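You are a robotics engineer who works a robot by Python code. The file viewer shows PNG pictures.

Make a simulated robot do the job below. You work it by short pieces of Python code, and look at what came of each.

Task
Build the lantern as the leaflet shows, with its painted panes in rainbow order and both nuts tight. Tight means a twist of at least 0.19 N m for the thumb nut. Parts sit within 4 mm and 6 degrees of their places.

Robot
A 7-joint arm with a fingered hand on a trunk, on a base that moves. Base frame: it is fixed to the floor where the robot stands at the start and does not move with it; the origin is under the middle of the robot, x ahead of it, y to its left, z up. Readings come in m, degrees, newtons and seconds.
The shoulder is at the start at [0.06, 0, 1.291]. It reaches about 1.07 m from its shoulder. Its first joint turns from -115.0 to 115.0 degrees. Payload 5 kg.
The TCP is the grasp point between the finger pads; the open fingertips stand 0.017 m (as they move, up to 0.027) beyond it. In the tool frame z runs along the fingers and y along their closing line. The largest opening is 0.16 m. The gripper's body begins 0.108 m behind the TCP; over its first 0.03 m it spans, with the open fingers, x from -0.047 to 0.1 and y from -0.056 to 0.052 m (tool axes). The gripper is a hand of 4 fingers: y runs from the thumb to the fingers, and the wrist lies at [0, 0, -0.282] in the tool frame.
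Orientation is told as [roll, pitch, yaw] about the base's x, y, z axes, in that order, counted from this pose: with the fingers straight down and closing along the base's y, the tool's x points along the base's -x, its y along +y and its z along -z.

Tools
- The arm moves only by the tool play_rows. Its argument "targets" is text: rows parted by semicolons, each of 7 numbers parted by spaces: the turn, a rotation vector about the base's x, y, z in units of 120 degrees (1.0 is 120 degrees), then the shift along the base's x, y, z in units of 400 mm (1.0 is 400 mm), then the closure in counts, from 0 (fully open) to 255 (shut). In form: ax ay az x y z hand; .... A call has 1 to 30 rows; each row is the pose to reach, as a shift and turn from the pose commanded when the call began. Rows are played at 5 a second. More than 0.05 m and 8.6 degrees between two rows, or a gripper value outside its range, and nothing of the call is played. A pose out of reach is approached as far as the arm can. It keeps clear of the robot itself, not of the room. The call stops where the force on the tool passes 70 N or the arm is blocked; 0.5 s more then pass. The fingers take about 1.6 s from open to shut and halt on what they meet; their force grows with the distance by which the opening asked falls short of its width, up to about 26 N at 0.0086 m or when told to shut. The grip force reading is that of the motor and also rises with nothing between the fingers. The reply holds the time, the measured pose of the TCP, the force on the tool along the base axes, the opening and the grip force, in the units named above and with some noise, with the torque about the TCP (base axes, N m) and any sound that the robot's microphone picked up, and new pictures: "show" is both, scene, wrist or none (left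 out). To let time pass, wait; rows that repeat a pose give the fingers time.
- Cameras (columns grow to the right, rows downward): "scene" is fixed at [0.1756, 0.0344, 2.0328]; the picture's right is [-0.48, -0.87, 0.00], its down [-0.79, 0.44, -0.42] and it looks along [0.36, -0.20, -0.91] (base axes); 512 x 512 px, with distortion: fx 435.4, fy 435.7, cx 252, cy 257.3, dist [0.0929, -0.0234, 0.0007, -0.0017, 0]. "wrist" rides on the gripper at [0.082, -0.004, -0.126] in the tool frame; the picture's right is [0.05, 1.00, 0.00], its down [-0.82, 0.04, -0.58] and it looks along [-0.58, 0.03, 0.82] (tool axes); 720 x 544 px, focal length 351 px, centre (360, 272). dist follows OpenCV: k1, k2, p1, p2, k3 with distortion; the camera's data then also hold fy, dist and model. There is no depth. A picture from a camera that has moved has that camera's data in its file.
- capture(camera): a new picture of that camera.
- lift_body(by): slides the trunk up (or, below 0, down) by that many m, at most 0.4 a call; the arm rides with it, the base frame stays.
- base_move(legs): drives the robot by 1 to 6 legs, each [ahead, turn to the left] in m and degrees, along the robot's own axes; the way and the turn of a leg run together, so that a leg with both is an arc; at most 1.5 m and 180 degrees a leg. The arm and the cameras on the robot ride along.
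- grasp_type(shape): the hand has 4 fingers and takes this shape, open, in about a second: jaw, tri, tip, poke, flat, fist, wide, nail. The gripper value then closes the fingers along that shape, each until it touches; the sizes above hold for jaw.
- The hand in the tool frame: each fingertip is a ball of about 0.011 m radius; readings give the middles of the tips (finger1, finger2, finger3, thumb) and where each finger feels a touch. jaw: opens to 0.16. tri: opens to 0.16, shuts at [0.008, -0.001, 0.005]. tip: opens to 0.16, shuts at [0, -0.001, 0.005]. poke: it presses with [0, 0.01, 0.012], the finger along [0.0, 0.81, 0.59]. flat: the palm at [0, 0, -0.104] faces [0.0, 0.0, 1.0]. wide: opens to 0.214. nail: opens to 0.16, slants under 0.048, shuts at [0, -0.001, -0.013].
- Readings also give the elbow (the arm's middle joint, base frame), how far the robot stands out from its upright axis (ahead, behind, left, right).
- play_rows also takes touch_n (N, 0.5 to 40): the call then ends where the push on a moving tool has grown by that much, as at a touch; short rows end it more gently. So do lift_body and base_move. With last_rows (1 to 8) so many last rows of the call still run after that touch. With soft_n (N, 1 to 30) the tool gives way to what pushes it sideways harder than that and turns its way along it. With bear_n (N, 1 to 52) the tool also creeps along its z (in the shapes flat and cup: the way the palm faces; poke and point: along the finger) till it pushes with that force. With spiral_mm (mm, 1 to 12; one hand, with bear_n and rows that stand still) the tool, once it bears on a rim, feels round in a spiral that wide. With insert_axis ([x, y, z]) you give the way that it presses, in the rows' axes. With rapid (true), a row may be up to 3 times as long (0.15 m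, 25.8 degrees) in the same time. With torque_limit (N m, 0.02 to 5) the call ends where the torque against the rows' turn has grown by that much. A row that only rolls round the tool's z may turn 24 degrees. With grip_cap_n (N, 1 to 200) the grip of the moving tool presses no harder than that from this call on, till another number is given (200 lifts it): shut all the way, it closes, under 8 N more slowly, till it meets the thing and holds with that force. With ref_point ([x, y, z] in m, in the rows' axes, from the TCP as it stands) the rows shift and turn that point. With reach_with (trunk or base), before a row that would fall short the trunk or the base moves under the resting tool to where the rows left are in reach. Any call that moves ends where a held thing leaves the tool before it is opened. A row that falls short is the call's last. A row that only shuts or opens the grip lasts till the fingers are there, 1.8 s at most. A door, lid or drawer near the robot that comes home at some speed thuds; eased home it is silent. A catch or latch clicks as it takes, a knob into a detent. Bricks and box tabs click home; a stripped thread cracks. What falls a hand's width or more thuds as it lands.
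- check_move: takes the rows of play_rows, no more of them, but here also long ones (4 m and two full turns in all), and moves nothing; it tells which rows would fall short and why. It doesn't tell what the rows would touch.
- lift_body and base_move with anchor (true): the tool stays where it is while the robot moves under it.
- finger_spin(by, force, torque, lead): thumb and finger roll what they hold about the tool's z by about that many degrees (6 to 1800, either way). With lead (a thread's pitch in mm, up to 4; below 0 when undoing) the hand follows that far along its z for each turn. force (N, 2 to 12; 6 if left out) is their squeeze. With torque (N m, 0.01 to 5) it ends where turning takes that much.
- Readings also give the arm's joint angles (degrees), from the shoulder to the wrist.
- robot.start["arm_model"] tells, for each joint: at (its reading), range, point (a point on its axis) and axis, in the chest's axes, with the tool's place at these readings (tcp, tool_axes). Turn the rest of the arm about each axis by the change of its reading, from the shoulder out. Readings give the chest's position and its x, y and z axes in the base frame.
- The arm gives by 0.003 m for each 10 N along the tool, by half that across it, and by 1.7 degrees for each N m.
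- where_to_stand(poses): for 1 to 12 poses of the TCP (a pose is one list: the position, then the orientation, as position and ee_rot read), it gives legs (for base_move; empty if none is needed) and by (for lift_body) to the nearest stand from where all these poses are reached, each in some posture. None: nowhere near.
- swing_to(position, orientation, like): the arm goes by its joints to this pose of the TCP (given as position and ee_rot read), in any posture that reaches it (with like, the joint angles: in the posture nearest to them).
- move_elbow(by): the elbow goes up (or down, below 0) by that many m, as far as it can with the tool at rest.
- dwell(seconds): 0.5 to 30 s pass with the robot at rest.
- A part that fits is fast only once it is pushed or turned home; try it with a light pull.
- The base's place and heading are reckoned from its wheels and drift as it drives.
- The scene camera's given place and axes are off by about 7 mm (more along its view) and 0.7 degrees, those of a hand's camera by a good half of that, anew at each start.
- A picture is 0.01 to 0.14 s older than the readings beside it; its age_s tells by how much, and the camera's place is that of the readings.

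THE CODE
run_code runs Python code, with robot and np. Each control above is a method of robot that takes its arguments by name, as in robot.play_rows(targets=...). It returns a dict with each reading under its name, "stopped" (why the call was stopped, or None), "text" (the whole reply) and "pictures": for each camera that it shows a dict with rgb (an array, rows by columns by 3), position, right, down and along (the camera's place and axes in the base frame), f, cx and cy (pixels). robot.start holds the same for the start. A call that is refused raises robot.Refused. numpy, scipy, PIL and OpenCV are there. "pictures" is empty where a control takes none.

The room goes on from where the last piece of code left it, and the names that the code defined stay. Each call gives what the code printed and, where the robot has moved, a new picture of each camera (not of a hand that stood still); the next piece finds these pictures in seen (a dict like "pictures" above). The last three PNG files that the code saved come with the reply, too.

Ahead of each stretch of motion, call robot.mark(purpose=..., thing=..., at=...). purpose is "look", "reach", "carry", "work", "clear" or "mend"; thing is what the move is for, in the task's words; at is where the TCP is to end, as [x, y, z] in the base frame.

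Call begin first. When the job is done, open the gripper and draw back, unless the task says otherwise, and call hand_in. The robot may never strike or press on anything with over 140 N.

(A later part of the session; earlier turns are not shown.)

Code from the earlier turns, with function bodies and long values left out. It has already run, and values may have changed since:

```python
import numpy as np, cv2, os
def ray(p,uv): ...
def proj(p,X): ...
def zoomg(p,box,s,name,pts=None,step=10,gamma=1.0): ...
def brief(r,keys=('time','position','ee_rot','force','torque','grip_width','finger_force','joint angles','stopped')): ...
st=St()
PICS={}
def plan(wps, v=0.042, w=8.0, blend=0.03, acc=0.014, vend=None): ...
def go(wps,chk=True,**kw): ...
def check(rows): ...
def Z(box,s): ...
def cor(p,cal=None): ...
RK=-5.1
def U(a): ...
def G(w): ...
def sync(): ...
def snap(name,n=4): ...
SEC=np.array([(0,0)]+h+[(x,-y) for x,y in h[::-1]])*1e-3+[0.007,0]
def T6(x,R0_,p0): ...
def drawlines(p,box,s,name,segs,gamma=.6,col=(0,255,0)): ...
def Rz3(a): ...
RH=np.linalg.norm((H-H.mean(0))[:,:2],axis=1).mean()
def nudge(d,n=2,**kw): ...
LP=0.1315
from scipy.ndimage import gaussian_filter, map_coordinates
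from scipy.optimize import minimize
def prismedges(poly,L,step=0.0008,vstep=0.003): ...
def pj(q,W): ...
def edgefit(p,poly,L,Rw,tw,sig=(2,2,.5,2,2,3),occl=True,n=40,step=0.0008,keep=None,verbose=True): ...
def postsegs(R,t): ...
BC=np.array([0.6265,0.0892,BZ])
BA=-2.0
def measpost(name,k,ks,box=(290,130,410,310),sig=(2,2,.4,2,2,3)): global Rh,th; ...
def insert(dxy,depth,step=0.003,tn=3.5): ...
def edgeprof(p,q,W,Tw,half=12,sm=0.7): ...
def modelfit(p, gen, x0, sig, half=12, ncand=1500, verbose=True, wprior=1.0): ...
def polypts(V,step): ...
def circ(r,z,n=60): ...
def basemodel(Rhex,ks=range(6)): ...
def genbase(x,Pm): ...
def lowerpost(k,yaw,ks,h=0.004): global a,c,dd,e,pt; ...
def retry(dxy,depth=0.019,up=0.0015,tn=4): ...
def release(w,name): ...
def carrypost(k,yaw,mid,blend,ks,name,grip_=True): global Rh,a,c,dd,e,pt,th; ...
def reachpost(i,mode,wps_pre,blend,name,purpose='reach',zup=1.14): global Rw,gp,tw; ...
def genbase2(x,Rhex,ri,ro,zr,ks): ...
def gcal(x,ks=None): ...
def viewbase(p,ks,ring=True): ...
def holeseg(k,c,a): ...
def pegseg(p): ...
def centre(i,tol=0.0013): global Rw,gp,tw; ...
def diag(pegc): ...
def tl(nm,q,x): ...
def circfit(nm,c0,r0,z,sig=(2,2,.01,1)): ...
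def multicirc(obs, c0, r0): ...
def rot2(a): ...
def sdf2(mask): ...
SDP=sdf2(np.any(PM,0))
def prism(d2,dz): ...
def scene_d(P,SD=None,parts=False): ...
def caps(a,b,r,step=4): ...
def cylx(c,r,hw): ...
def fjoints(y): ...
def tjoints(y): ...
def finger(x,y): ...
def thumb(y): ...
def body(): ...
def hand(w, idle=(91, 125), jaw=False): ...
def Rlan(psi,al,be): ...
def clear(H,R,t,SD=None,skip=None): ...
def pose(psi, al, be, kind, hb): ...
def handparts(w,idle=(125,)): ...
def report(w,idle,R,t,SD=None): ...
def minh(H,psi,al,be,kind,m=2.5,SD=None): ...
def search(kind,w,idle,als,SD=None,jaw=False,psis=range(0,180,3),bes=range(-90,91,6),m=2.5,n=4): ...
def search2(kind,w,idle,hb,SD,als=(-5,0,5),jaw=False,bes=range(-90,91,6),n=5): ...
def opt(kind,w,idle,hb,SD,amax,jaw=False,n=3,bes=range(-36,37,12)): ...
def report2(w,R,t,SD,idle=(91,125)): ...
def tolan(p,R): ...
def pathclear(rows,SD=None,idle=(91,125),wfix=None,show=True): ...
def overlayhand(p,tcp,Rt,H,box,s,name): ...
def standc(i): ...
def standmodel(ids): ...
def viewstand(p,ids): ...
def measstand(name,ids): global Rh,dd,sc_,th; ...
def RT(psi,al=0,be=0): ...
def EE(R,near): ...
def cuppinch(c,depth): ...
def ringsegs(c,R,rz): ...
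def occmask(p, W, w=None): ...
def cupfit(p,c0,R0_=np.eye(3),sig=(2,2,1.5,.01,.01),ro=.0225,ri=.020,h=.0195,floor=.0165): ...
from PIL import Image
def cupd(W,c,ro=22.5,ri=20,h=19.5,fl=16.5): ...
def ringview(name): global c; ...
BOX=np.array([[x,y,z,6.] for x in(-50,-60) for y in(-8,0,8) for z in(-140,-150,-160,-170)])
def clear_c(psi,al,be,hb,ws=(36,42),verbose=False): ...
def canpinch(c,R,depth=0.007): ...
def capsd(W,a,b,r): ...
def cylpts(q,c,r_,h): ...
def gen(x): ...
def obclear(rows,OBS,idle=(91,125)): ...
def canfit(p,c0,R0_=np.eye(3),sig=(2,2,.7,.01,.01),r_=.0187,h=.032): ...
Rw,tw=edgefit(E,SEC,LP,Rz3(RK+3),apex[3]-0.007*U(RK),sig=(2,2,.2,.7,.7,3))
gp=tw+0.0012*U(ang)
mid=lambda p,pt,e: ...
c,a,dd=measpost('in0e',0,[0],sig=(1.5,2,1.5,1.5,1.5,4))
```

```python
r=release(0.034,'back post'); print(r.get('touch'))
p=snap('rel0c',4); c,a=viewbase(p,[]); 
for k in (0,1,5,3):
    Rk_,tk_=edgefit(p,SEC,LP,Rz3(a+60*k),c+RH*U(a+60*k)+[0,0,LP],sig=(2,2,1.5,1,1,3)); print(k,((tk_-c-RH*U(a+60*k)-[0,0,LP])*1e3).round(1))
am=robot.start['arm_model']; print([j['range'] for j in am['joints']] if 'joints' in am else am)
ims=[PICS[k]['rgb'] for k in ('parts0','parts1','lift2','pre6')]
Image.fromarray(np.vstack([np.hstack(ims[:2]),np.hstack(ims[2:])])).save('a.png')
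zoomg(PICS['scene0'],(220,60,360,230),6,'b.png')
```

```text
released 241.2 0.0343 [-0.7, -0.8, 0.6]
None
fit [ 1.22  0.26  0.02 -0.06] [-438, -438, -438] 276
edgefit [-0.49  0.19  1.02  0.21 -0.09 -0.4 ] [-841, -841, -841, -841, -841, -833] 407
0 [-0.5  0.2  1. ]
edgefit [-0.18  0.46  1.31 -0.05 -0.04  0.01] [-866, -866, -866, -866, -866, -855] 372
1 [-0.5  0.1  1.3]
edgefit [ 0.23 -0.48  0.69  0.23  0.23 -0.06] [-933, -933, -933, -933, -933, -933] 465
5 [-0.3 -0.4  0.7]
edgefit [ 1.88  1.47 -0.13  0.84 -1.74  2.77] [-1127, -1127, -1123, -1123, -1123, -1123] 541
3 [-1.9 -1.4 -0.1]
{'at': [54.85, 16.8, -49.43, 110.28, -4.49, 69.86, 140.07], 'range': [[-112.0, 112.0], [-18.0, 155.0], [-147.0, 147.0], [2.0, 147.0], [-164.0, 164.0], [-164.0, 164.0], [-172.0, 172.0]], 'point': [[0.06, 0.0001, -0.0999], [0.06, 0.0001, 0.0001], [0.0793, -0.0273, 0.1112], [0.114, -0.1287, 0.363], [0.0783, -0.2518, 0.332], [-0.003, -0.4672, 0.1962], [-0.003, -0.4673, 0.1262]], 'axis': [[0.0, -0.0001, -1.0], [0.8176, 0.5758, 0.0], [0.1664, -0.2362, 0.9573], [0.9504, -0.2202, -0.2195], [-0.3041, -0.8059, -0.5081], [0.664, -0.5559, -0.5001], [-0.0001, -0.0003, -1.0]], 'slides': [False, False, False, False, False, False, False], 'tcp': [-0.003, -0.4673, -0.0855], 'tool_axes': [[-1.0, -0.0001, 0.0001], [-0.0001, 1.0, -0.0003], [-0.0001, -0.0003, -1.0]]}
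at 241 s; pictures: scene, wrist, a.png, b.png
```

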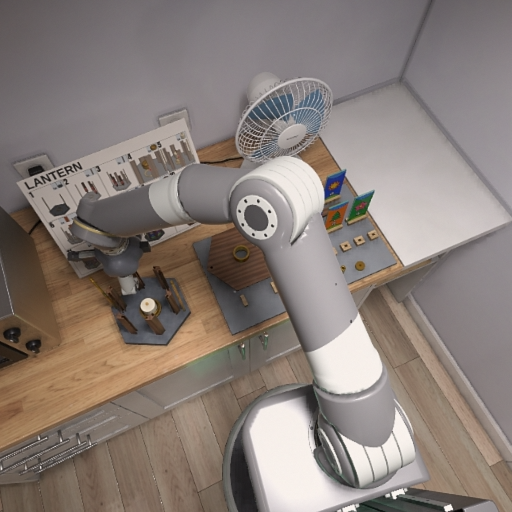

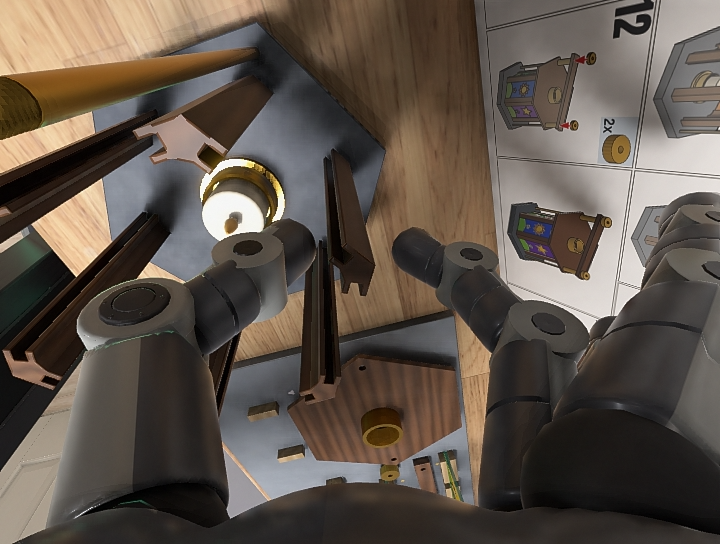

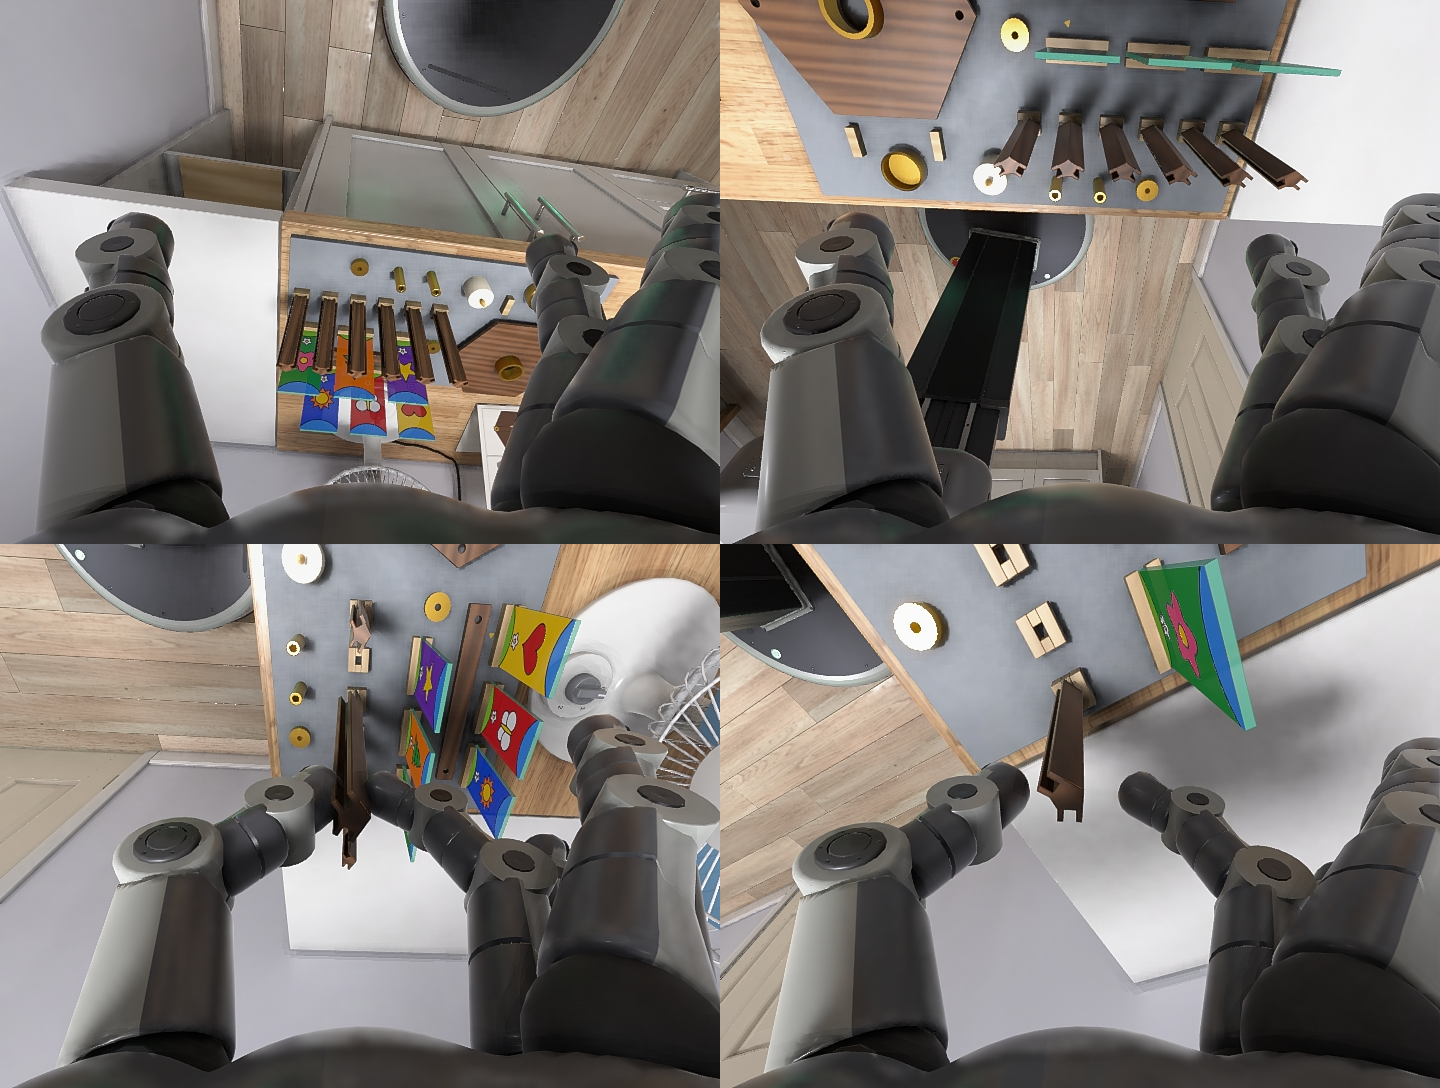

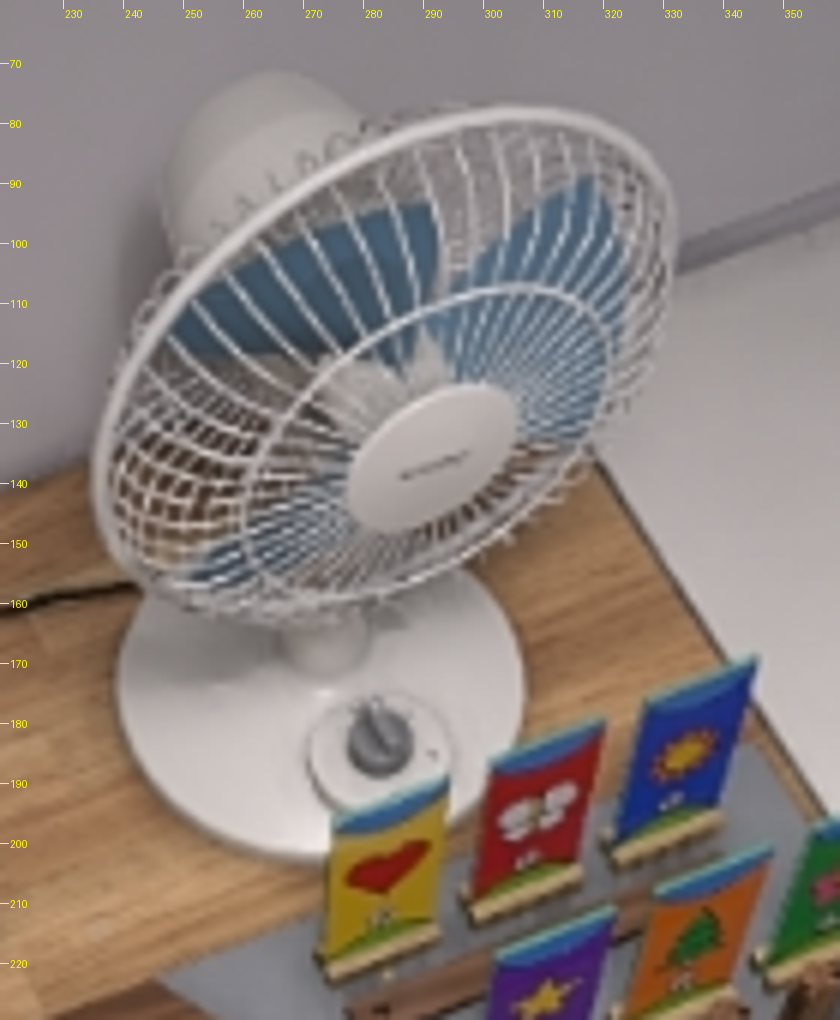

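```python
zoomg(PICS['parts0'],(300,420,460,510),6,'a.png')
zoomg(PICS['lift2'],(600,60,720,440),2.8,'b.png',step=20)
out=[]
for k,pp in PICS.items():
    if 'dist' in pp: continue
    q=cor(pp); X_=np.array([[0.78,-0.40,1.10],[0.76,-0.40,1.2]]); z=(X_-q['position'])@q['along']; uv=proj(q,X_)
    if z[0]>0.02 and 0<uv[0,0]<720 and 0<uv[0,1]<520: out.append((k,uv.round(0).tolist()))
print(out)
```

```text
[('parts0', [[388.0, 497.0], [394.0, 573.0]]), ('lift2', [[689.0, 189.0], [800.0, 265.0]])]
at 241 s; pictures: a.png, b.png
```

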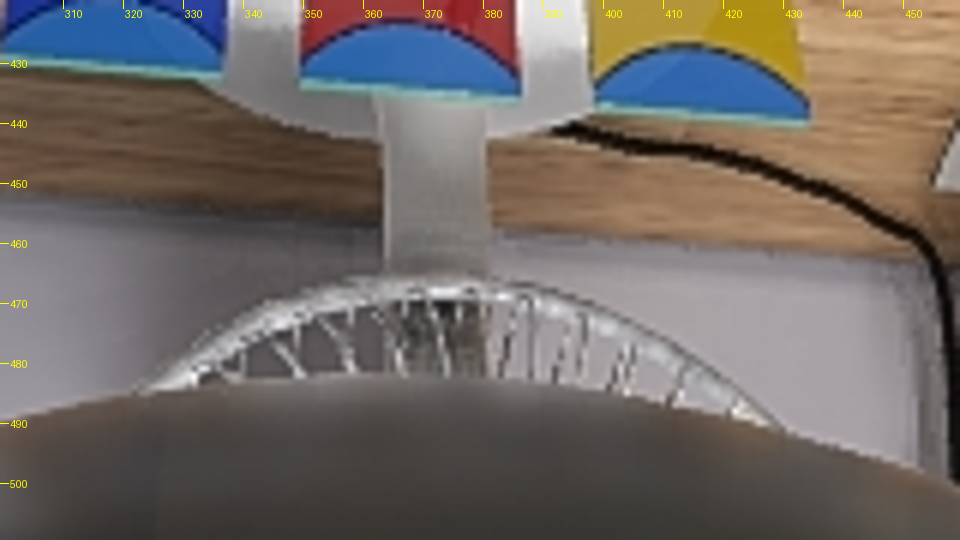

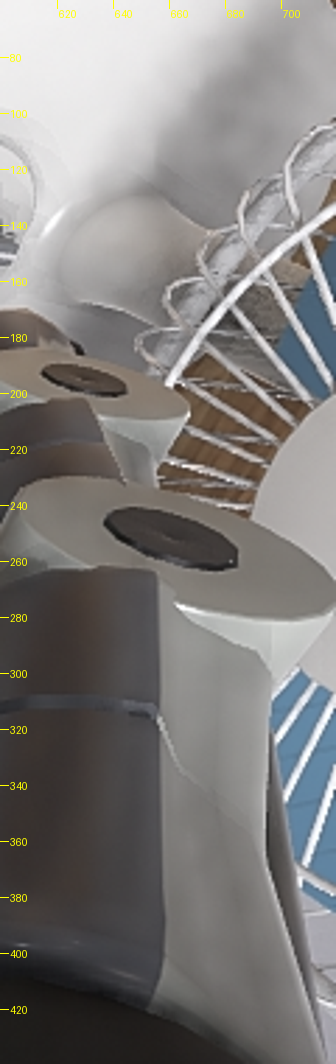

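```python
from scipy.optimize import least_squares
zs=Z((220,60),6); zp=Z((300,420),6); zl=Z((600,60),2.8)
obsF=[('scene0',0,[zs(*u) for u in[(520,113),(600,128),(660,185),(672,240),(400,138),(300,190),(200,275),(130,375),(100,480),(115,555),(160,598)]]),
('scene0',1,[zs(*u) for u in[(520,288),(590,310),(612,360),(590,450),(500,545),(400,592),(300,595),(252,555),(247,510),(290,420),(380,330),(450,298)]]),
('scene0',2,[zs(*u) for u in[(470,382),(518,415),(490,480),(400,533),(350,490),(385,420)]]),
('parts0',0,[zp(*u) for u in[(170,380),(270,315),(370,290),(470,287),(570,308),(670,355),(750,415)]]),
('lift2',0,[zl(*u) for u in[(325,145),(270,200),(220,260),(170,335)]]),
('lift2',1,[zl(*u) for u in[(335,212),(280,250),(225,305),(175,378)]]),
('lift2',2,[zl(*u) for u in[(335,395),(290,425),(258,475),(252,505),(305,665)]])]
def fancirc(x,i,n=720):
    nrm=np.array([np.cos(x[4])*np.cos(x[3]),np.cos(x[4])*np.sin(x[3]),np.sin(x[4])]); u=np.cross(nrm,[0,0,1]);u/=np.linalg.norm(u); v=np.cross(nrm,u)
    R_,d=[(x[5],0),(x[6],x[7]),(x[8],x[9])][i]; t=np.linspace(0,2*np.pi,n)
    return x[:3]+d*nrm+R_*(np.cos(t)[:,None]*u+np.sin(t)[:,None]*v)
QF={k:cor(PICS[k]) for k in('scene0','parts0','lift2')}
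def rf(x):
    o=[]
    for k,i,pts in obsF:
        C=fancirc(x,i)
        for uv in pts:
            o_,v=ray(QF[k],uv); d=C-o_; dist=np.linalg.norm(np.cross(d,v),axis=1); j=dist.argmin()
            tg=C[(j+1)%719]-C[j-1]; nn=np.cross(tg,v); nn/=np.linalg.norm(nn); o.append(d[j]@nn*1e3)
    return np.array(o)
sol=least_squares(rf,[0.82,-0.41,1.18,np.pi,0.05,0.125,0.075,0.045,0.035,0.052],diff_step=1e-3); xf=sol.x; print(xf.round(4),np.degrees(xf[3:5]),np.abs(sol.fun).max(),sol.fun.std())
drawlines(PICS['scene0'],(220,60,360,230),5,'a.png',[fancirc(xf,i,60) for i in range(3)])
```

```text
[ 0.808  -0.4114  1.1733  3.0447  0.0135  0.1312  0.0835  0.0387  0.0399  0.0422] [174.4509   0.7763] 3.3237277452470555 1.205277108679263
at 241 s; pictures: a.png
```

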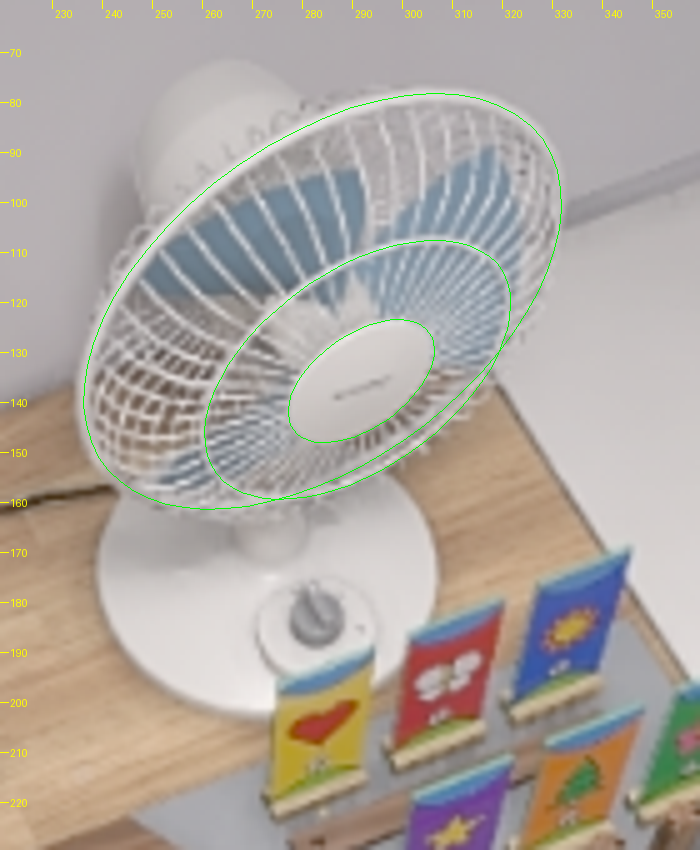

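```python
def segd2(P,V):
    d=np.full(len(P),1e9)
    for a_,b_ in zip(V[:-1],V[1:]):
        t=np.clip((P-a_)@(b_-a_)/((b_-a_)@(b_-a_)),0,1); d=np.minimum(d,np.linalg.norm(P-a_-t[:,None]*(b_-a_),axis=1))
    return d
FN=np.array([np.cos(xf[3]),np.sin(xf[3]),0.0135]); FPRO=np.array([(0,.047),(.04,.045),(.0835,.042),(.105,.036),(.122,.024),(.135,0),(.122,-.03),(0,-.06)])
def fand(W):
    d=(W-xf[:3])@FN; r_=np.linalg.norm(W-xf[:3]-d[:,None]*FN,axis=1); P=np.c_[r_,d]; s=segd2(P,FPRO)
    ins=(r_<.135)&(d<np.interp(r_,FPRO[:6,0],FPRO[:6,1]))&(d>-.05); return np.where(ins,-s,s)
PANE={'purple':(0.606,-0.3855),'orange':(0.5991,-0.4634),'green':(0.592,-0.5412),'yellow':(0.6999,-0.3588),'red':(0.6923,-0.4368),'blue':(0.6853,-0.5147)}
PANE={k:np.r_[v,1.049] for k,v in PANE.items()}
def boxd(W,c_,R_,half):
    q_=np.abs((W-c_)@R_)-half; return np.linalg.norm(np.maximum(q_,0),axis=1)+np.minimum(q_.max(1),0)
def paned(W,names): return np.min([boxd(W,PANE[k]-[0,0,.0655],Rz3(RK),np.array([.002,.029,.0655])) for k in names],0) if names else np.full(len(W),9.)
WR=np.array([[0,0,z,50.] for z in(-190,-215,-240,-265,-290,-315)])
def fullhand(w,idle):
    H=hand(w,idle); ex=[[x,yi-2,fjoints(yi)[0][1]+8,5.] for x in(-30,30) for yi in idle]
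    return np.vstack([H,BOX,WR,ex])
def panepinch(k,R,depth=0.008,off=0): return PANE[k]+off*U(RK+90)-[0,0,depth]-R@np.array([0,-0.001,0.005])
for k,oth,bes in (('red',['purple','green','yellow','blue'],(0,-15,-25,-35)),('yellow',['purple','blue'],(0,15,25,35)),('blue',[],(0,-15,15))):
    for be in bes:
        for al in (-4.5,0,4):
            R=RT(85,al,be); g=panepinch(k,R); o=[]
            H=fullhand(16,(125,)); W=H[:,:3]@R.T*1e-3+g; o+=[(fand(W)-H[:,3]*1e-3).min(),(paned(W,oth)-H[:,3]*1e-3).min()]
            H=fullhand(2,(91,)); W=H[:,:3]@R.T*1e-3+g+[0,0,.02]; o+=[(fand(W)-H[:,3]*1e-3).min()]
            for yi in (115,105,95):
                H=fullhand(2,(yi,)); W=H[:,:3]@R.T*1e-3+g; o+=[(paned(W,oth)-H[:,3]*1e-3).min()]
            print(k,be,al,'wrist y',(g+R@[0,0,-.282]).round(2),'fan open, panes, fan lifted, panes 115/105/95',(np.array(o)*1e3).round(0))
```

```text
red 0 -4.5 wrist y [ 0.71 -0.44  1.33] fan open, panes, fan lifted, panes 115/105/95 [-4. 27. -2. 15.  4. -7.]
red 0 0 wrist y [ 0.69 -0.44  1.33] fan open, panes, fan lifted, panes 115/105/95 [-1. 22.  2. 12.  1. -9.]
red 0 4 wrist y [ 0.67 -0.43  1.33] fan open, panes, fan lifted, panes 115/105/95 [  2.  18.   6.   9.  -1. -10.]
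red -15 -4.5 wrist y [ 0.71 -0.51  1.32] fan open, panes, fan lifted, panes 115/105/95 [-3. 32. -1. 19.  8. -3.]
red -15 0 wrist y [ 0.68 -0.51  1.32] fan open, panes, fan lifted, panes 115/105/95 [ 0. 27.  3. 15.  4. -7.]
red -15 4 wrist y [ 0.66 -0.51  1.32] fan open, panes, fan lifted, panes 115/105/95 [ 4. 22.  6. 12.  2. -8.]
red -25 -4.5 wrist y [ 0.7  -0.56  1.3 ] fan open, panes, fan lifted, panes 115/105/95 [-2. 32. -0. 22. 11.  1.]
red -25 0 wrist y [ 0.68 -0.56  1.3 ] fan open, panes, fan lifted, panes 115/105/95 [ 2. 29.  3. 18.  7. -4.]
red -25 4 wrist y [ 0.66 -0.56  1.3 ] fan open, panes, fan lifted, panes 115/105/95 [ 5. 24.  7. 14.  4. -7.]
red -35 -4.5 wrist y [ 0.7  -0.6   1.28] fan open, panes, fan lifted, panes 115/105/95 [ 0. 24.  0. 24. 14.  5.]
red -35 0 wrist y [ 0.68 -0.6   1.28] fan open, panes, fan lifted, panes 115/105/95 [ 3. 22.  4. 20.  9. -1.]
red -35 4 wrist y [ 0.66 -0.6   1.28] fan open, panes, fan lifted, panes 115/105/95 [ 7. 22.  8. 16.  6. -5.]
yellow 0 -4.5 wrist y [ 0.72 -0.36  1.33] fan open, panes, fan lifted, panes 115/105/95 [-3. 26. -1. 15.  3. -8.]
yellow 0 0 wrist y [ 0.7  -0.36  1.33] fan open, panes, fan lifted, panes 115/105/95 [-0. 21.  2. 11.  1. -9.]
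yellow 0 4 wrist y [ 0.68 -0.36  1.33] fan open, panes, fan lifted, panes 115/105/95 [  3.  17.   6.   8.  -1. -10.]
yellow 15 -4.5 wrist y [ 0.73 -0.29  1.32] fan open, panes, fan lifted, panes 115/105/95 [-2. 31. -1. 19.  7. -4.]
yellow 15 0 wrist y [ 0.71 -0.28  1.32] fan open, panes, fan lifted, panes 115/105/95 [ 1. 26.  3. 15.  4. -7.]
yellow 15 4 wrist y [ 0.69 -0.28  1.32] fan open, panes, fan lifted, panes 115/105/95 [ 4. 22.  7. 12.  1. -9.]
yellow 25 -4.5 wrist y [ 0.73 -0.24  1.3 ] fan open, panes, fan lifted, panes 115/105/95 [-0. 33.  0. 21. 10.  1.]
yellow 25 0 wrist y [ 0.71 -0.24  1.3 ] fan open, panes, fan lifted, panes 115/105/95 [ 3. 28.  4. 17.  6. -4.]
yellow 25 4 wrist y [ 0.69 -0.24  1.3 ] fan open, panes, fan lifted, panes 115/105/95 [ 6. 23.  8. 14.  3. -8.]
yellow 35 -4.5 wrist y [ 0.74 -0.2   1.28] fan open, panes, fan lifted, panes 115/105/95 [ 1. 35.  2. 23. 13.  5.]
yellow 35 0 wrist y [ 0.71 -0.19  1.28] fan open, panes, fan lifted, panes 115/105/95 [ 5. 29.  5. 19.  9. -1.]
yellow 35 4 wrist y [ 0.69 -0.19  1.28] fan open, panes, fan lifted, panes 115/105/95 [ 8. 24.  9. 16.  5. -5.]
blue 0 -4.5 wrist y [ 0.71 -0.52  1.33] fan open, panes, fan lifted, panes 115/105/95 [   3. 8950.    4. 8950. 8950. 8950.]
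blue 0 0 wrist y [ 0.68 -0.51  1.33] fan open, panes, fan lifted, panes 115/105/95 [  15. 8950.   14. 8950. 8950. 8950.]
blue 0 4 wrist y [ 0.66 -0.51  1.33] fan open, panes, fan lifted, panes 115/105/95 [  18. 8950.   16. 8950. 8950. 8950.]
blue -15 -4.5 wrist y [ 0.7  -0.59  1.32] fan open, panes, fan lifted, panes 115/105/95 [  12. 8950.   13. 8950. 8950. 8950.]
blue -15 0 wrist y [ 0.68 -0.59  1.32] fan open, panes, fan lifted, panes 115/105/95 [  22. 8950.   21. 8950. 8950. 8950.]
blue -15 4 wrist y [ 0.66 -0.59  1.32] fan open, panes, fan lifted, panes 115/105/95 [  25. 8950.   23. 8950. 8950. 8950.]
blue 15 -4.5 wrist y [ 0.71 -0.44  1.32] fan open, panes, fan lifted, panes 115/105/95 [   0. 8950.    1. 8950. 8950. 8950.]
blue 15 0 wrist y [ 0.69 -0.44  1.32] fan open, panes, fan lifted, panes 115/105/95 [  11. 8950.   11. 8950. 8950. 8950.]
blue 15 4 wrist y [ 0.67 -0.44  1.32] fan open, panes, fan lifted, panes 115/105/95 [  13. 8950.   14. 8950. 8950. 8950.]
at 241 s; pictures: none, as the robot has not moved
```

```python
def jawhand(w): return np.vstack([hand(w,jaw=True),BOX,WR])
AL=-5
for k in PANE:
    R=RT(265,AL,0); g=panepinch(k,R,0.0055); o=[]
    for w,dz in ((20,0),(20,.03),(20,.06),(20,.1),(2,.06),(2,.12)):
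        H=jawhand(w); W=H[:,:3]@R.T*1e-3+g+[0,0,dz]; o+=[(fand(W)-H[:,3]*1e-3).min()]
    H=jawhand(20); W=H[:,:3]@R.T*1e-3+g
    print(k,'fan',(np.array(o)*1e3).round(0),'panes',round((paned(W,[j for j in PANE if j!=k])-H[:,3]*1e-3).min()*1e3))
AZ={'orange':-30,'red':-90,'yellow':30,'green':90,'blue':150,'purple':210}; PSI={'orange':418,'red':358,'yellow':478,'green':178,'blue':238,'purple':298}
RP=0.0625
for k in AZ:
    for psi in ([PSI[k]] if k!='yellow' else [478,118]):
        R=RT(psi,AL,0); t=BC+RP*U(BA+AZ[k])+[0,0,.1315+.014]-R@np.array([0,-0.001,0.005])
        Rl,tl=tolan(t,R); H=jawhand(4); D=scene_d(H[:,:3]@Rl.T+tl,SDP,True)-H[:,3]
        e=EE(R,psi); rows,_=plan([(st.p+[0,0,.13],None,None),([0.6,-0.3,1.22],(265,0,5),None),(t+[0,0,.14],e,None),(t,e,None)],v=0.1,w=25,acc=0.05)
        print(k,psi,t.round(3),D.min(1).round(0),len(rows),check(rows)[:330])
```

```text
purple fan [ 98.  97.  96.  97. 100. 102.] panes 17
orange fan [ 99.  97.  97.  98. 101. 102.] panes 17
green fan [108. 105. 103. 104. 107. 110.] panes 17
yellow fan [ 7.  6.  5.  6.  9. 11.] panes 17
red fan [ 8.  6.  5.  6.  9. 11.] panes 16
blue fan [13.  9.  9. 10. 13. 14.] panes 17
orange 418 [0.679 0.056 1.077] [  5.  44. 133. 146.] 14 every row is in reach
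fingertips at the last pose, as now bent (base frame): [[0.558, 0.097, 1.1], [0.654, 0.072, 1.071], [0.592, 0.147, 1.099], [0.702, 0.041, 1.068]]
red 358 [0.624 0.027 1.077] [  5.  18. 133. 146.] 12 every row is in reach
fingertips at the last pose, as now bent (base frame): [[0.599, 0.152, 1.1], [0.625, 0.056, 1.071], [0.658, 0.148, 1.099], [0.622, -0.001, 1.068]]
yellow 478 [0.681 0.118 1.077] [  5.  18. 133. 146.] 17 would fall short: row 15, 16, 17 (row 15: joint 7 at its end (1 is at the shoulder); short by 0.026 m and 12.0 degrees; another posture of the arm reaches the last pose; with reach_with the robot looks for a place from which the rows are in reach)
fingertips at the last pose, as now bent (base frame): [[0.585, 0.035, 1.1], [0.65
yellow 118 [0.681 0.118 1.077] [  5.  18. 133. 146.] 14 every row is in reach
fingertips at the last pose, as now bent (base frame): [[0.585, 0.035, 1.1], [0.655, 0.105, 1.071], [0.559, 0.089, 1.099], [0.705, 0.132, 1.068]]
green 178 [0.629 0.151 1.077] [  5.  18. 133. 146.] 13 every row is in reach
fingertips at the last pose, as now bent (base frame): [[0.653, 0.027, 1.1], [0.627, 0.123, 1.071], [0.593, 0.031, 1.099], [0.629, 0.18, 1.068]]
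blue 238 [0.574 0.122 1.077] [  5.  44. 133. 146.] 12 every row is in reach
fingertips at the last pose, as now bent (base frame): [[0.693, 0.082, 1.1], [0.597, 0.107, 1.071], [0.659, 0.032, 1.099], [0.549, 0.138, 1.068]]
purple 298 [0.572 0.06  1.077] [  5.  18. 133. 146.] 12 every row is in reach
fingertips at the last pose, as now bent (base frame): [[0.666, 0.144, 1.1], [0.596, 0.074, 1.071], [0.692, 0.09, 1.099], [0.545, 0.047, 1.068]]
at 241 s; pictures: scene, wrist
```

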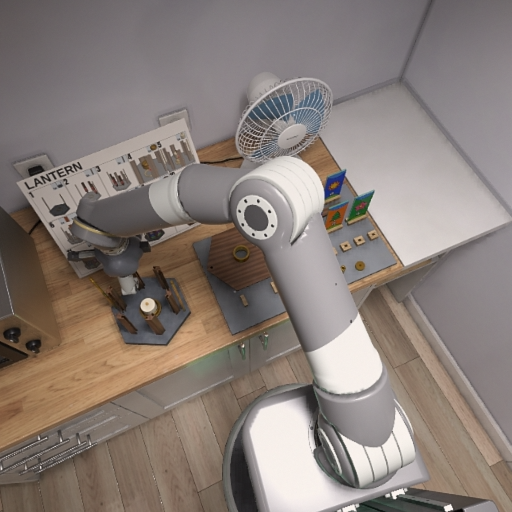

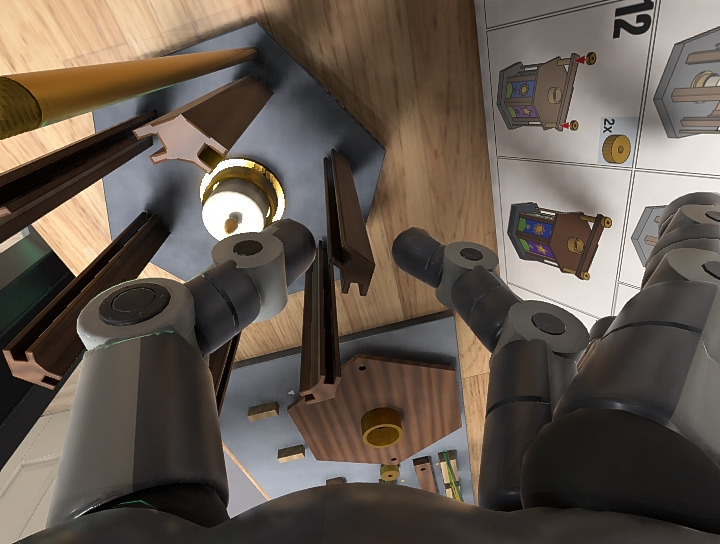

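```python
Rg=RT(270+RK,AL,0); eg=EE(Rg,265); g=panepinch('orange',Rg,0.0055)
wps=[(st.p+[0,0,.06],None,None),([0.68,-0.05,1.15],None,None),([0.60,-0.36,1.165],eg,None),(g+[-0.004,0,.085],eg,None)]
bl=[.025,.06,.05]
rows,_=plan(wps,blend=bl,acc=0.011); o=pathclear(rows,SDP,idle=(125,))
print([round(float((fand(H[:,:3]@R_.T*1e-3+pp)-H[:,3]*1e-3).min()*1e3)) for pp,R_,g_ in rows for H in [fullhand(34,(125,))]])
assert o[1:,0].min()>3 and o[:,1].min()>12
robot.mark(purpose='reach',thing='orange pane',at=list(g))
r=go(wps,blend=bl,acc=0.011); 
r=robot.grasp_type(shape='jaw'); st.last=r; st.g=0; sync(); brief(r); print(r['fingertips'])
p=snap('panes0',6)
```

```text
clear post [7, 7, 17, 38, 48, 67, 97, 131, 99, 99, 99, 99, 99, 99, 99, 99, 99, 99] 
      rod  [31, 41, 54, 50, 40, 46, 63, 92, 99, 99, 99, 99, 99, 99, 99, 99, 99, 99] plate/counter [99. 99.]
[287, 283, 272, 234, 195, 158, 123, 92, 62, 39, 27, 25, 28, 30, 30, 28, 28, 28]
{'time': 246.3, 'position': [0.5953, -0.4633, 1.131], 'ee_rot': [5.0, 0.0, -95.4], 'force': [-0.3, -0.2, -0.3], 'torque': [-0.01, 0.04, 0.01], 'grip_width': 0.1601, 'finger_force': 0.0, 'joint angles': [57.7, 34.8, 46.0, 100.8, -44.8, 61.1, -25.3], 'stopped': None}
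[[0.0296, 0.0923, 0.0065], [-0.0001, 0.0893, 0.0073], [-0.0302, 0.0922, 0.0057], [-0.0003, -0.0892, 0.0058]]
at 246 s; pictures: scene, wrist
```

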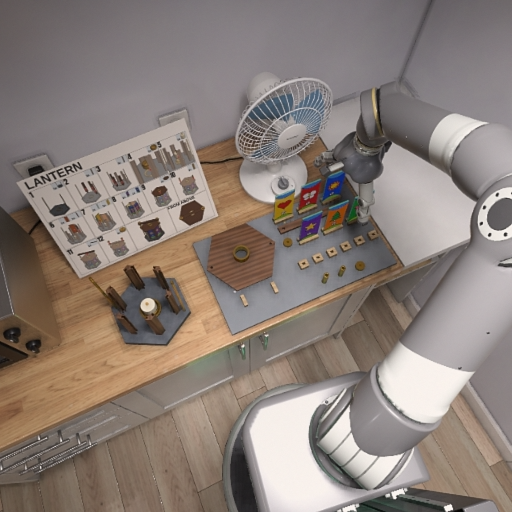

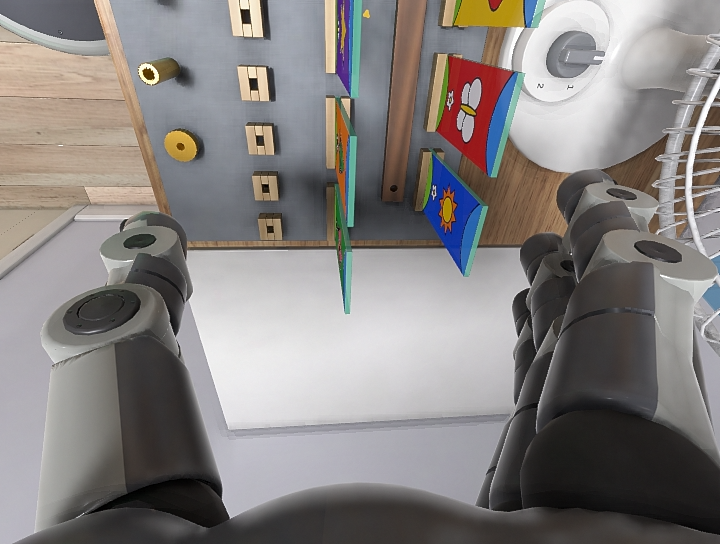

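```python
PW,PT,PL=0.058,0.004,0.131
def ppoly(w=None,t=None):
    w=w or PW;t=t or PT; return np.array([(t/2,-w/2),(t/2,w/2),(-t/2,w/2),(-t/2,-w/2)])
def panesegs(R,t):
    top=np.c_[ppoly(),np.zeros(4)]; S=[np.vstack([top,top[:1]]),np.vstack([top,top[:1]])-[0,0,PL]]+[np.array([v,v-[0,0,PL]]) for v in top]
    return [s@R.T+t for s in S]
segs=[]
for k in ('orange','red','blue','green'):
    V=np.c_[ppoly(),np.zeros(4)]; P0,T0=polypts(V,0.0008); R0_=Rz3(RK+180)
    def gen(x):
        R=Rz3(RK+180+x[2]); return (P0*[1+x[3]/4,1+x[4]/58,1])@R.T+PANE[k]+np.r_[x[:2],0]*1e-3,T0@R.T
    x=modelfit(p,gen,np.zeros(5),(2,2,1,.5,1),half=12,ncand=2500); segs.append(gen(x)[0])
    print(k,(PANE[k]+np.r_[x[:2],0]*1e-3).round(4))
drawlines(p,(310,50,550,330),3.6,'a.png',segs,gamma=.8,col=(255,0,255))
```

```text
fit [ 1.76  1.33  0.03 -0.01  0.07] [-360, -360, -360] 154
orange [ 0.6009 -0.4621  1.049 ]
fit [1.57 2.09 0.05 0.2  0.5 ] [-329, -329, -329] 154
red [ 0.6939 -0.4347  1.049 ]
fit [ 1.63  2.16 -0.05  0.07  0.13] [-307, -307, -307] 154
blue [ 0.6869 -0.5125  1.049 ]
fit [-1.13  1.96  1.06 -1.81  0.01] [-304, -304, -304] 154
green [ 0.5909 -0.5392  1.049 ]
at 246 s; pictures: a.png
```

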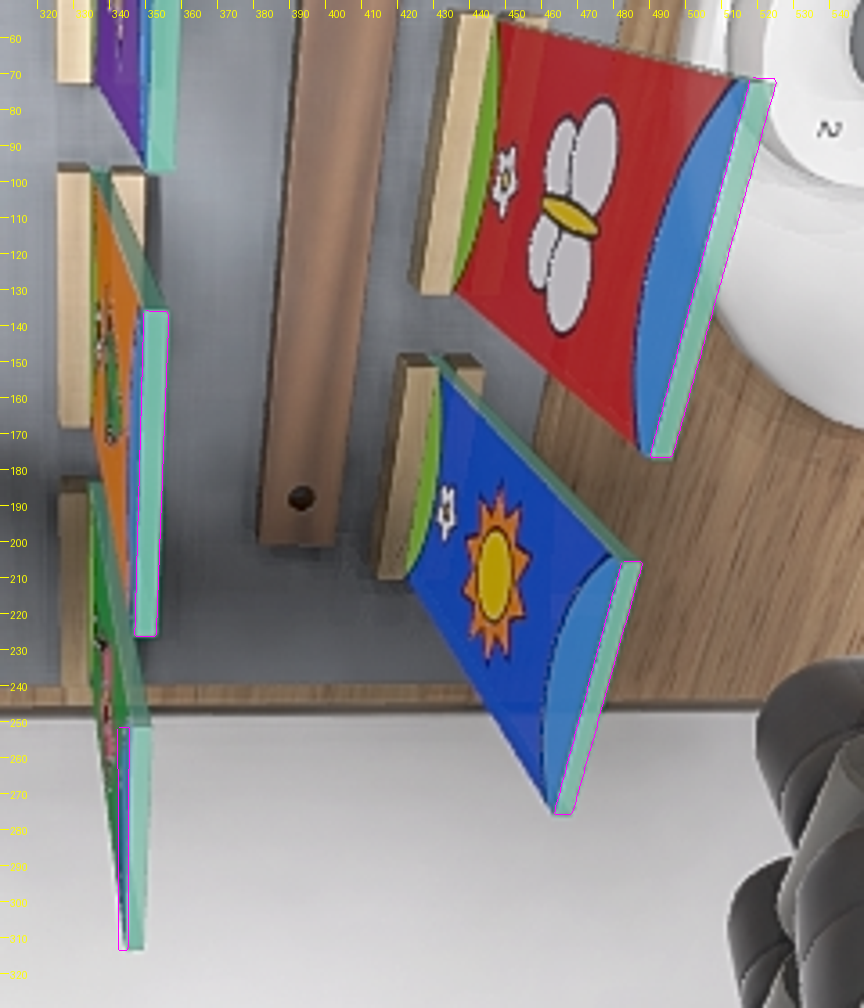

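```python
def panefit(p,Rw,tw,sig=(2,2,1.5,.3,.3,1.5),Lvis=None,verbose=True):
    # rectangular prism, origin at the top centre, x = painted side; Lvis: visible length
    q=cor(p); L=Lvis or PL; P,T=prismedges(ppoly(),L,0.0012)
    cl=Rw.T@(q['position']-tw); d=cl-P; d/=np.linalg.norm(d,axis=1)[:,None]
    s=np.r_[np.arange(0.0006,0.02,0.0004),np.arange(0.02,0.16,0.001)]; Q=P[:,None]+d[:,None]*s[None,:,None]
    vis=~((np.abs(Q[...,0])<PT/2-1e-5)&(np.abs(Q[...,1])<PW/2)&(Q[...,2]<0)&(Q[...,2]>-L)).any(1)
    if Lvis: vis&=P[:,2]>-L+1e-4
    vis&=~occjaw(p,P@Rw.T+tw); P,T=P[vis],T[vis]
    def gen(x): R,t=T6(x,Rw,tw); return P@R.T+t,T@R.T
    x=modelfit(p,gen,np.zeros(6),sig,half=20,ncand=2500,verbose=verbose); return T6(x,Rw,tw)
def occjaw(p,W):
    q=cor(p); t=np.array(p['tips'])*1e3; H=np.vstack([finger(0,t[1,1]),thumb(t[3,1]),finger(30,t[0,1]),finger(-30,t[2,1])]); Cw=H[:,:3]@p['Rt'].T*1e-3+p['tcp']
    d=W-q['position'];L=np.linalg.norm(d,axis=1);d=d/L[:,None]; v=Cw-q['position']; s=d@v.T
    dist=np.sqrt(np.maximum((v**2).sum(1)[None]-s**2,0)); rr=H[:,3]*1e-3+0.0005
    return ((dist<rr)&(s-np.sqrt(np.maximum(rr**2-dist**2,0))<L[:,None]-0.001)).any(1)
def lookpane(k,name):
    global Rw,tw,gp
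    E=snap(name,4); Rw,tw=panefit(E,Rz3(RK+180),PANE[k],Lvis=0.115)
    gp=tw-[0,0,0.0055]-st.R@np.array([0,-0.001,0.005]); print('top',tw.round(4),'hand-target tool',(st.R.T@(st.p-gp)*1e3).round(1),'yaw',round(st.yaw,1))
    drawlines(E,(290,120,410,380),3.8,'a.png',panesegs(Rw,tw),col=(255,0,255)); return E
PANE['orange'][:2]+=[0.001,0.0008]
g=panepinch('orange',Rg,0.0055)
wps=[(g+[0,0,.035],eg,G(.035)),(g,eg,G(.02))]
r=go(wps,blend=[.02],acc=0.012); sync(); brief(r); print(r.get('touch'),r['fingertips'])
E=lookpane('orange','pre_or')
```

```text
{'time': 248.8, 'position': [0.5986, -0.4657, 1.0465], 'ee_rot': [5.0, 0.0, -95.4], 'force': [-0.1, -1.8, 0.5], 'torque': [0.02, 0.0, 0.06], 'grip_width': 0.0459, 'finger_force': 0.1, 'joint angles': [53.2, 42.0, 40.0, 102.3, -47.8, 51.2, -18.3], 'stopped': None}
None [[0.0288, 0.026, 0.0069], [-0.0006, 0.0281, 0.0076], [-0.0301, 0.0262, 0.006], [-0.0007, -0.0423, 0.0037]]
fit [ 3.62 -1.07 -0.12 -0.12  0.59  2.13] [-419, -419, -419] 216
top [ 0.5966 -0.4612  1.0489] hand-target tool [-2.8  3.3  2.5] yaw 264.6
at 249 s; pictures: scene, wrist, a.png
```

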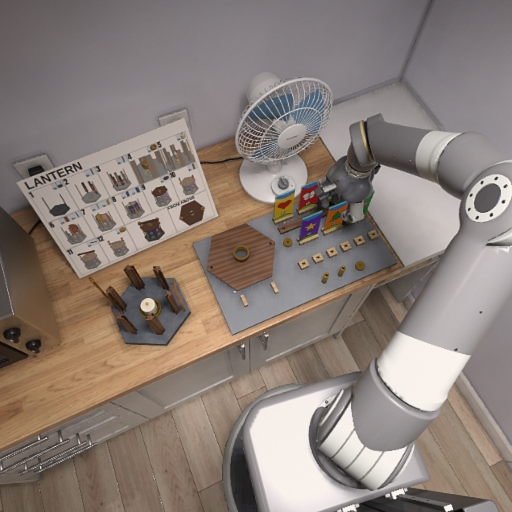

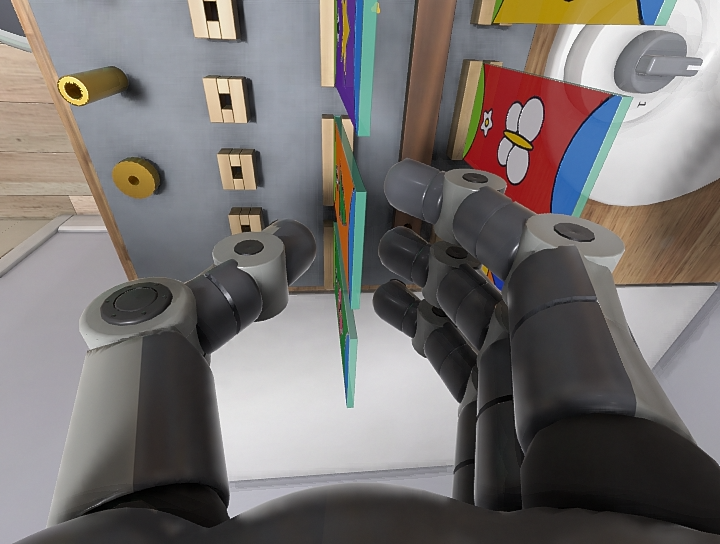

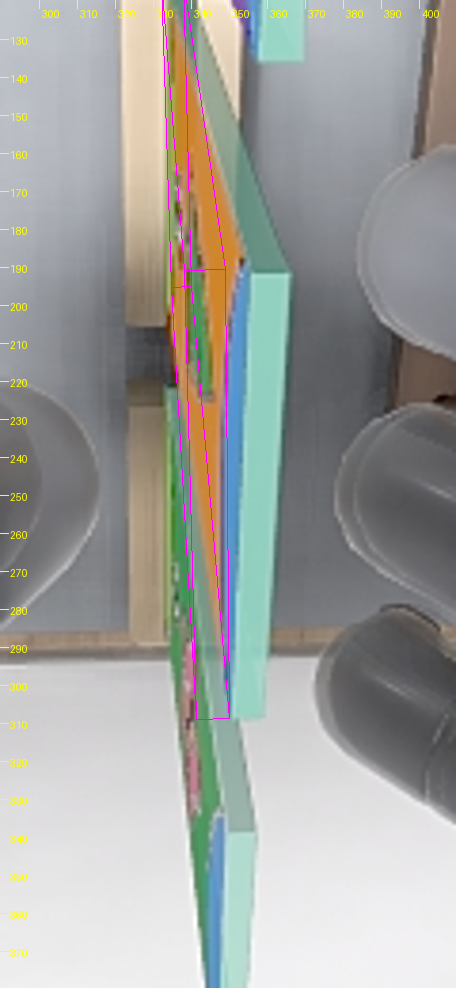

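```python
def mint(p):
    im=gaussian_filter(p['rgb'].astype(np.float32),(0.5,0.5,0))+4; ch=im/im.sum(2,keepdims=True)
    u=ch[...,1]-ch[...,0]; v=ch[...,2]-0.5*(ch[...,0]+ch[...,1])
    return np.clip((u-0.025)/0.04,0,1)*np.exp(-((v-0.012)/0.035)**2)*np.clip((0.24-u)/0.06,0,1)
def panecoarse(p,Rw,tw,sig,Lvis=None,n=6000):
    q=cor(p); M=gaussian_filter(mint(p),0.7); L=Lvis or PL
    cl=Rw.T@(q['position']-tw); sy=np.sign(cl[1]); ys=np.linspace(-PW/2+.001,PW/2-.001,24); zs_=np.linspace(-.002,-L+.001,30)
    I=np.array([(x,y,0) for y in ys for x in(-.0012,0,.0012)]+[(x,sy*PW/2,z) for z in zs_ for x in(-.0008,.0008)])
    O=np.array([(x,y,0) for y in ys for x in(-.0031,.0031)]+[(x,sy*PW/2,z) for z in zs_ for x in(-.0035,.0035)]+[(x,-sy*(PW/2+d),0) for x in(-.001,0,.001) for d in(.001,.002)])
    I=I[~occjaw(p,I@Rw.T+tw)]; O=O[~occjaw(p,O@Rw.T+tw)]; sig=np.array(sig,float)
    def sc(x):
        R,t=T6(x,Rw,tw); a_=pj(q,I@R.T+t); b_=pj(q,O@R.T+t)
        return -(map_coordinates(M,[a_[:,1],a_[:,0]],order=1).sum()-map_coordinates(M,[b_[:,1],b_[:,0]],order=1).sum())+0.5*((x/sig)**2).sum()
    rng=np.random.default_rng(0); cand=rng.normal(size=(n,6))*sig; cand[0]=0; s=np.array([sc(x) for x in cand])
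    best=min((minimize(sc,x,method='Nelder-Mead',options={'initial_simplex':np.vstack([x,x+np.diag(sig*.3)]),'maxfev':900}) for x in cand[np.argsort(s)[:3]]),key=lambda m:m.fun)
    print('coarse',best.x.round(2),round(best.fun),len(I)); return T6(best.x,Rw,tw)
def panefit2(p,Rw,tw,sig=(2,2,1.5,.3,.3,1.5),Lvis=None):
    R,t=panecoarse(p,Rw,tw,sig,Lvis); s2=np.minimum(sig,(.25,1.0,.8,.5,.12,.4)); return panefit(p,R,t,s2,Lvis)
def lookpane(k,name):
    global Rw,tw,gp
    E=snap(name,4); Rw,tw=panefit2(E,Rz3(RK+180),PANE[k],Lvis=0.115)
    gp=tw-[0,0,0.0055]-st.R@np.array([0,-0.001,0.005]); print('top',tw.round(4),'hand-target tool',(st.R.T@(st.p-gp)*1e3).round(1),'yaw',round(st.yaw,1),'pane',np.degrees(np.arctan2(Rw[1,0],Rw[0,0])).round(1))
    drawlines(E,(290,100,410,340),4,'a.png',panesegs(Rw,tw),col=(255,0,255)); return E
E=lookpane('orange','pre_or'); Image.fromarray((mint(E)*255).astype(np.uint8)).save('b.png')
```

```text
coarse [-2.35  2.31 -0.56  0.21 -0.44  0.22] -57 132
fit [ 0.58  0.42 -0.24  0.4  -0.27 -0.28] [-420, -420, -420] 216
top [ 0.6016 -0.4655  1.0482] hand-target tool [ 0.9 -2.1  1.3] yaw 264.6 pane 174.8
at 249 s; pictures: a.png, b.png
```

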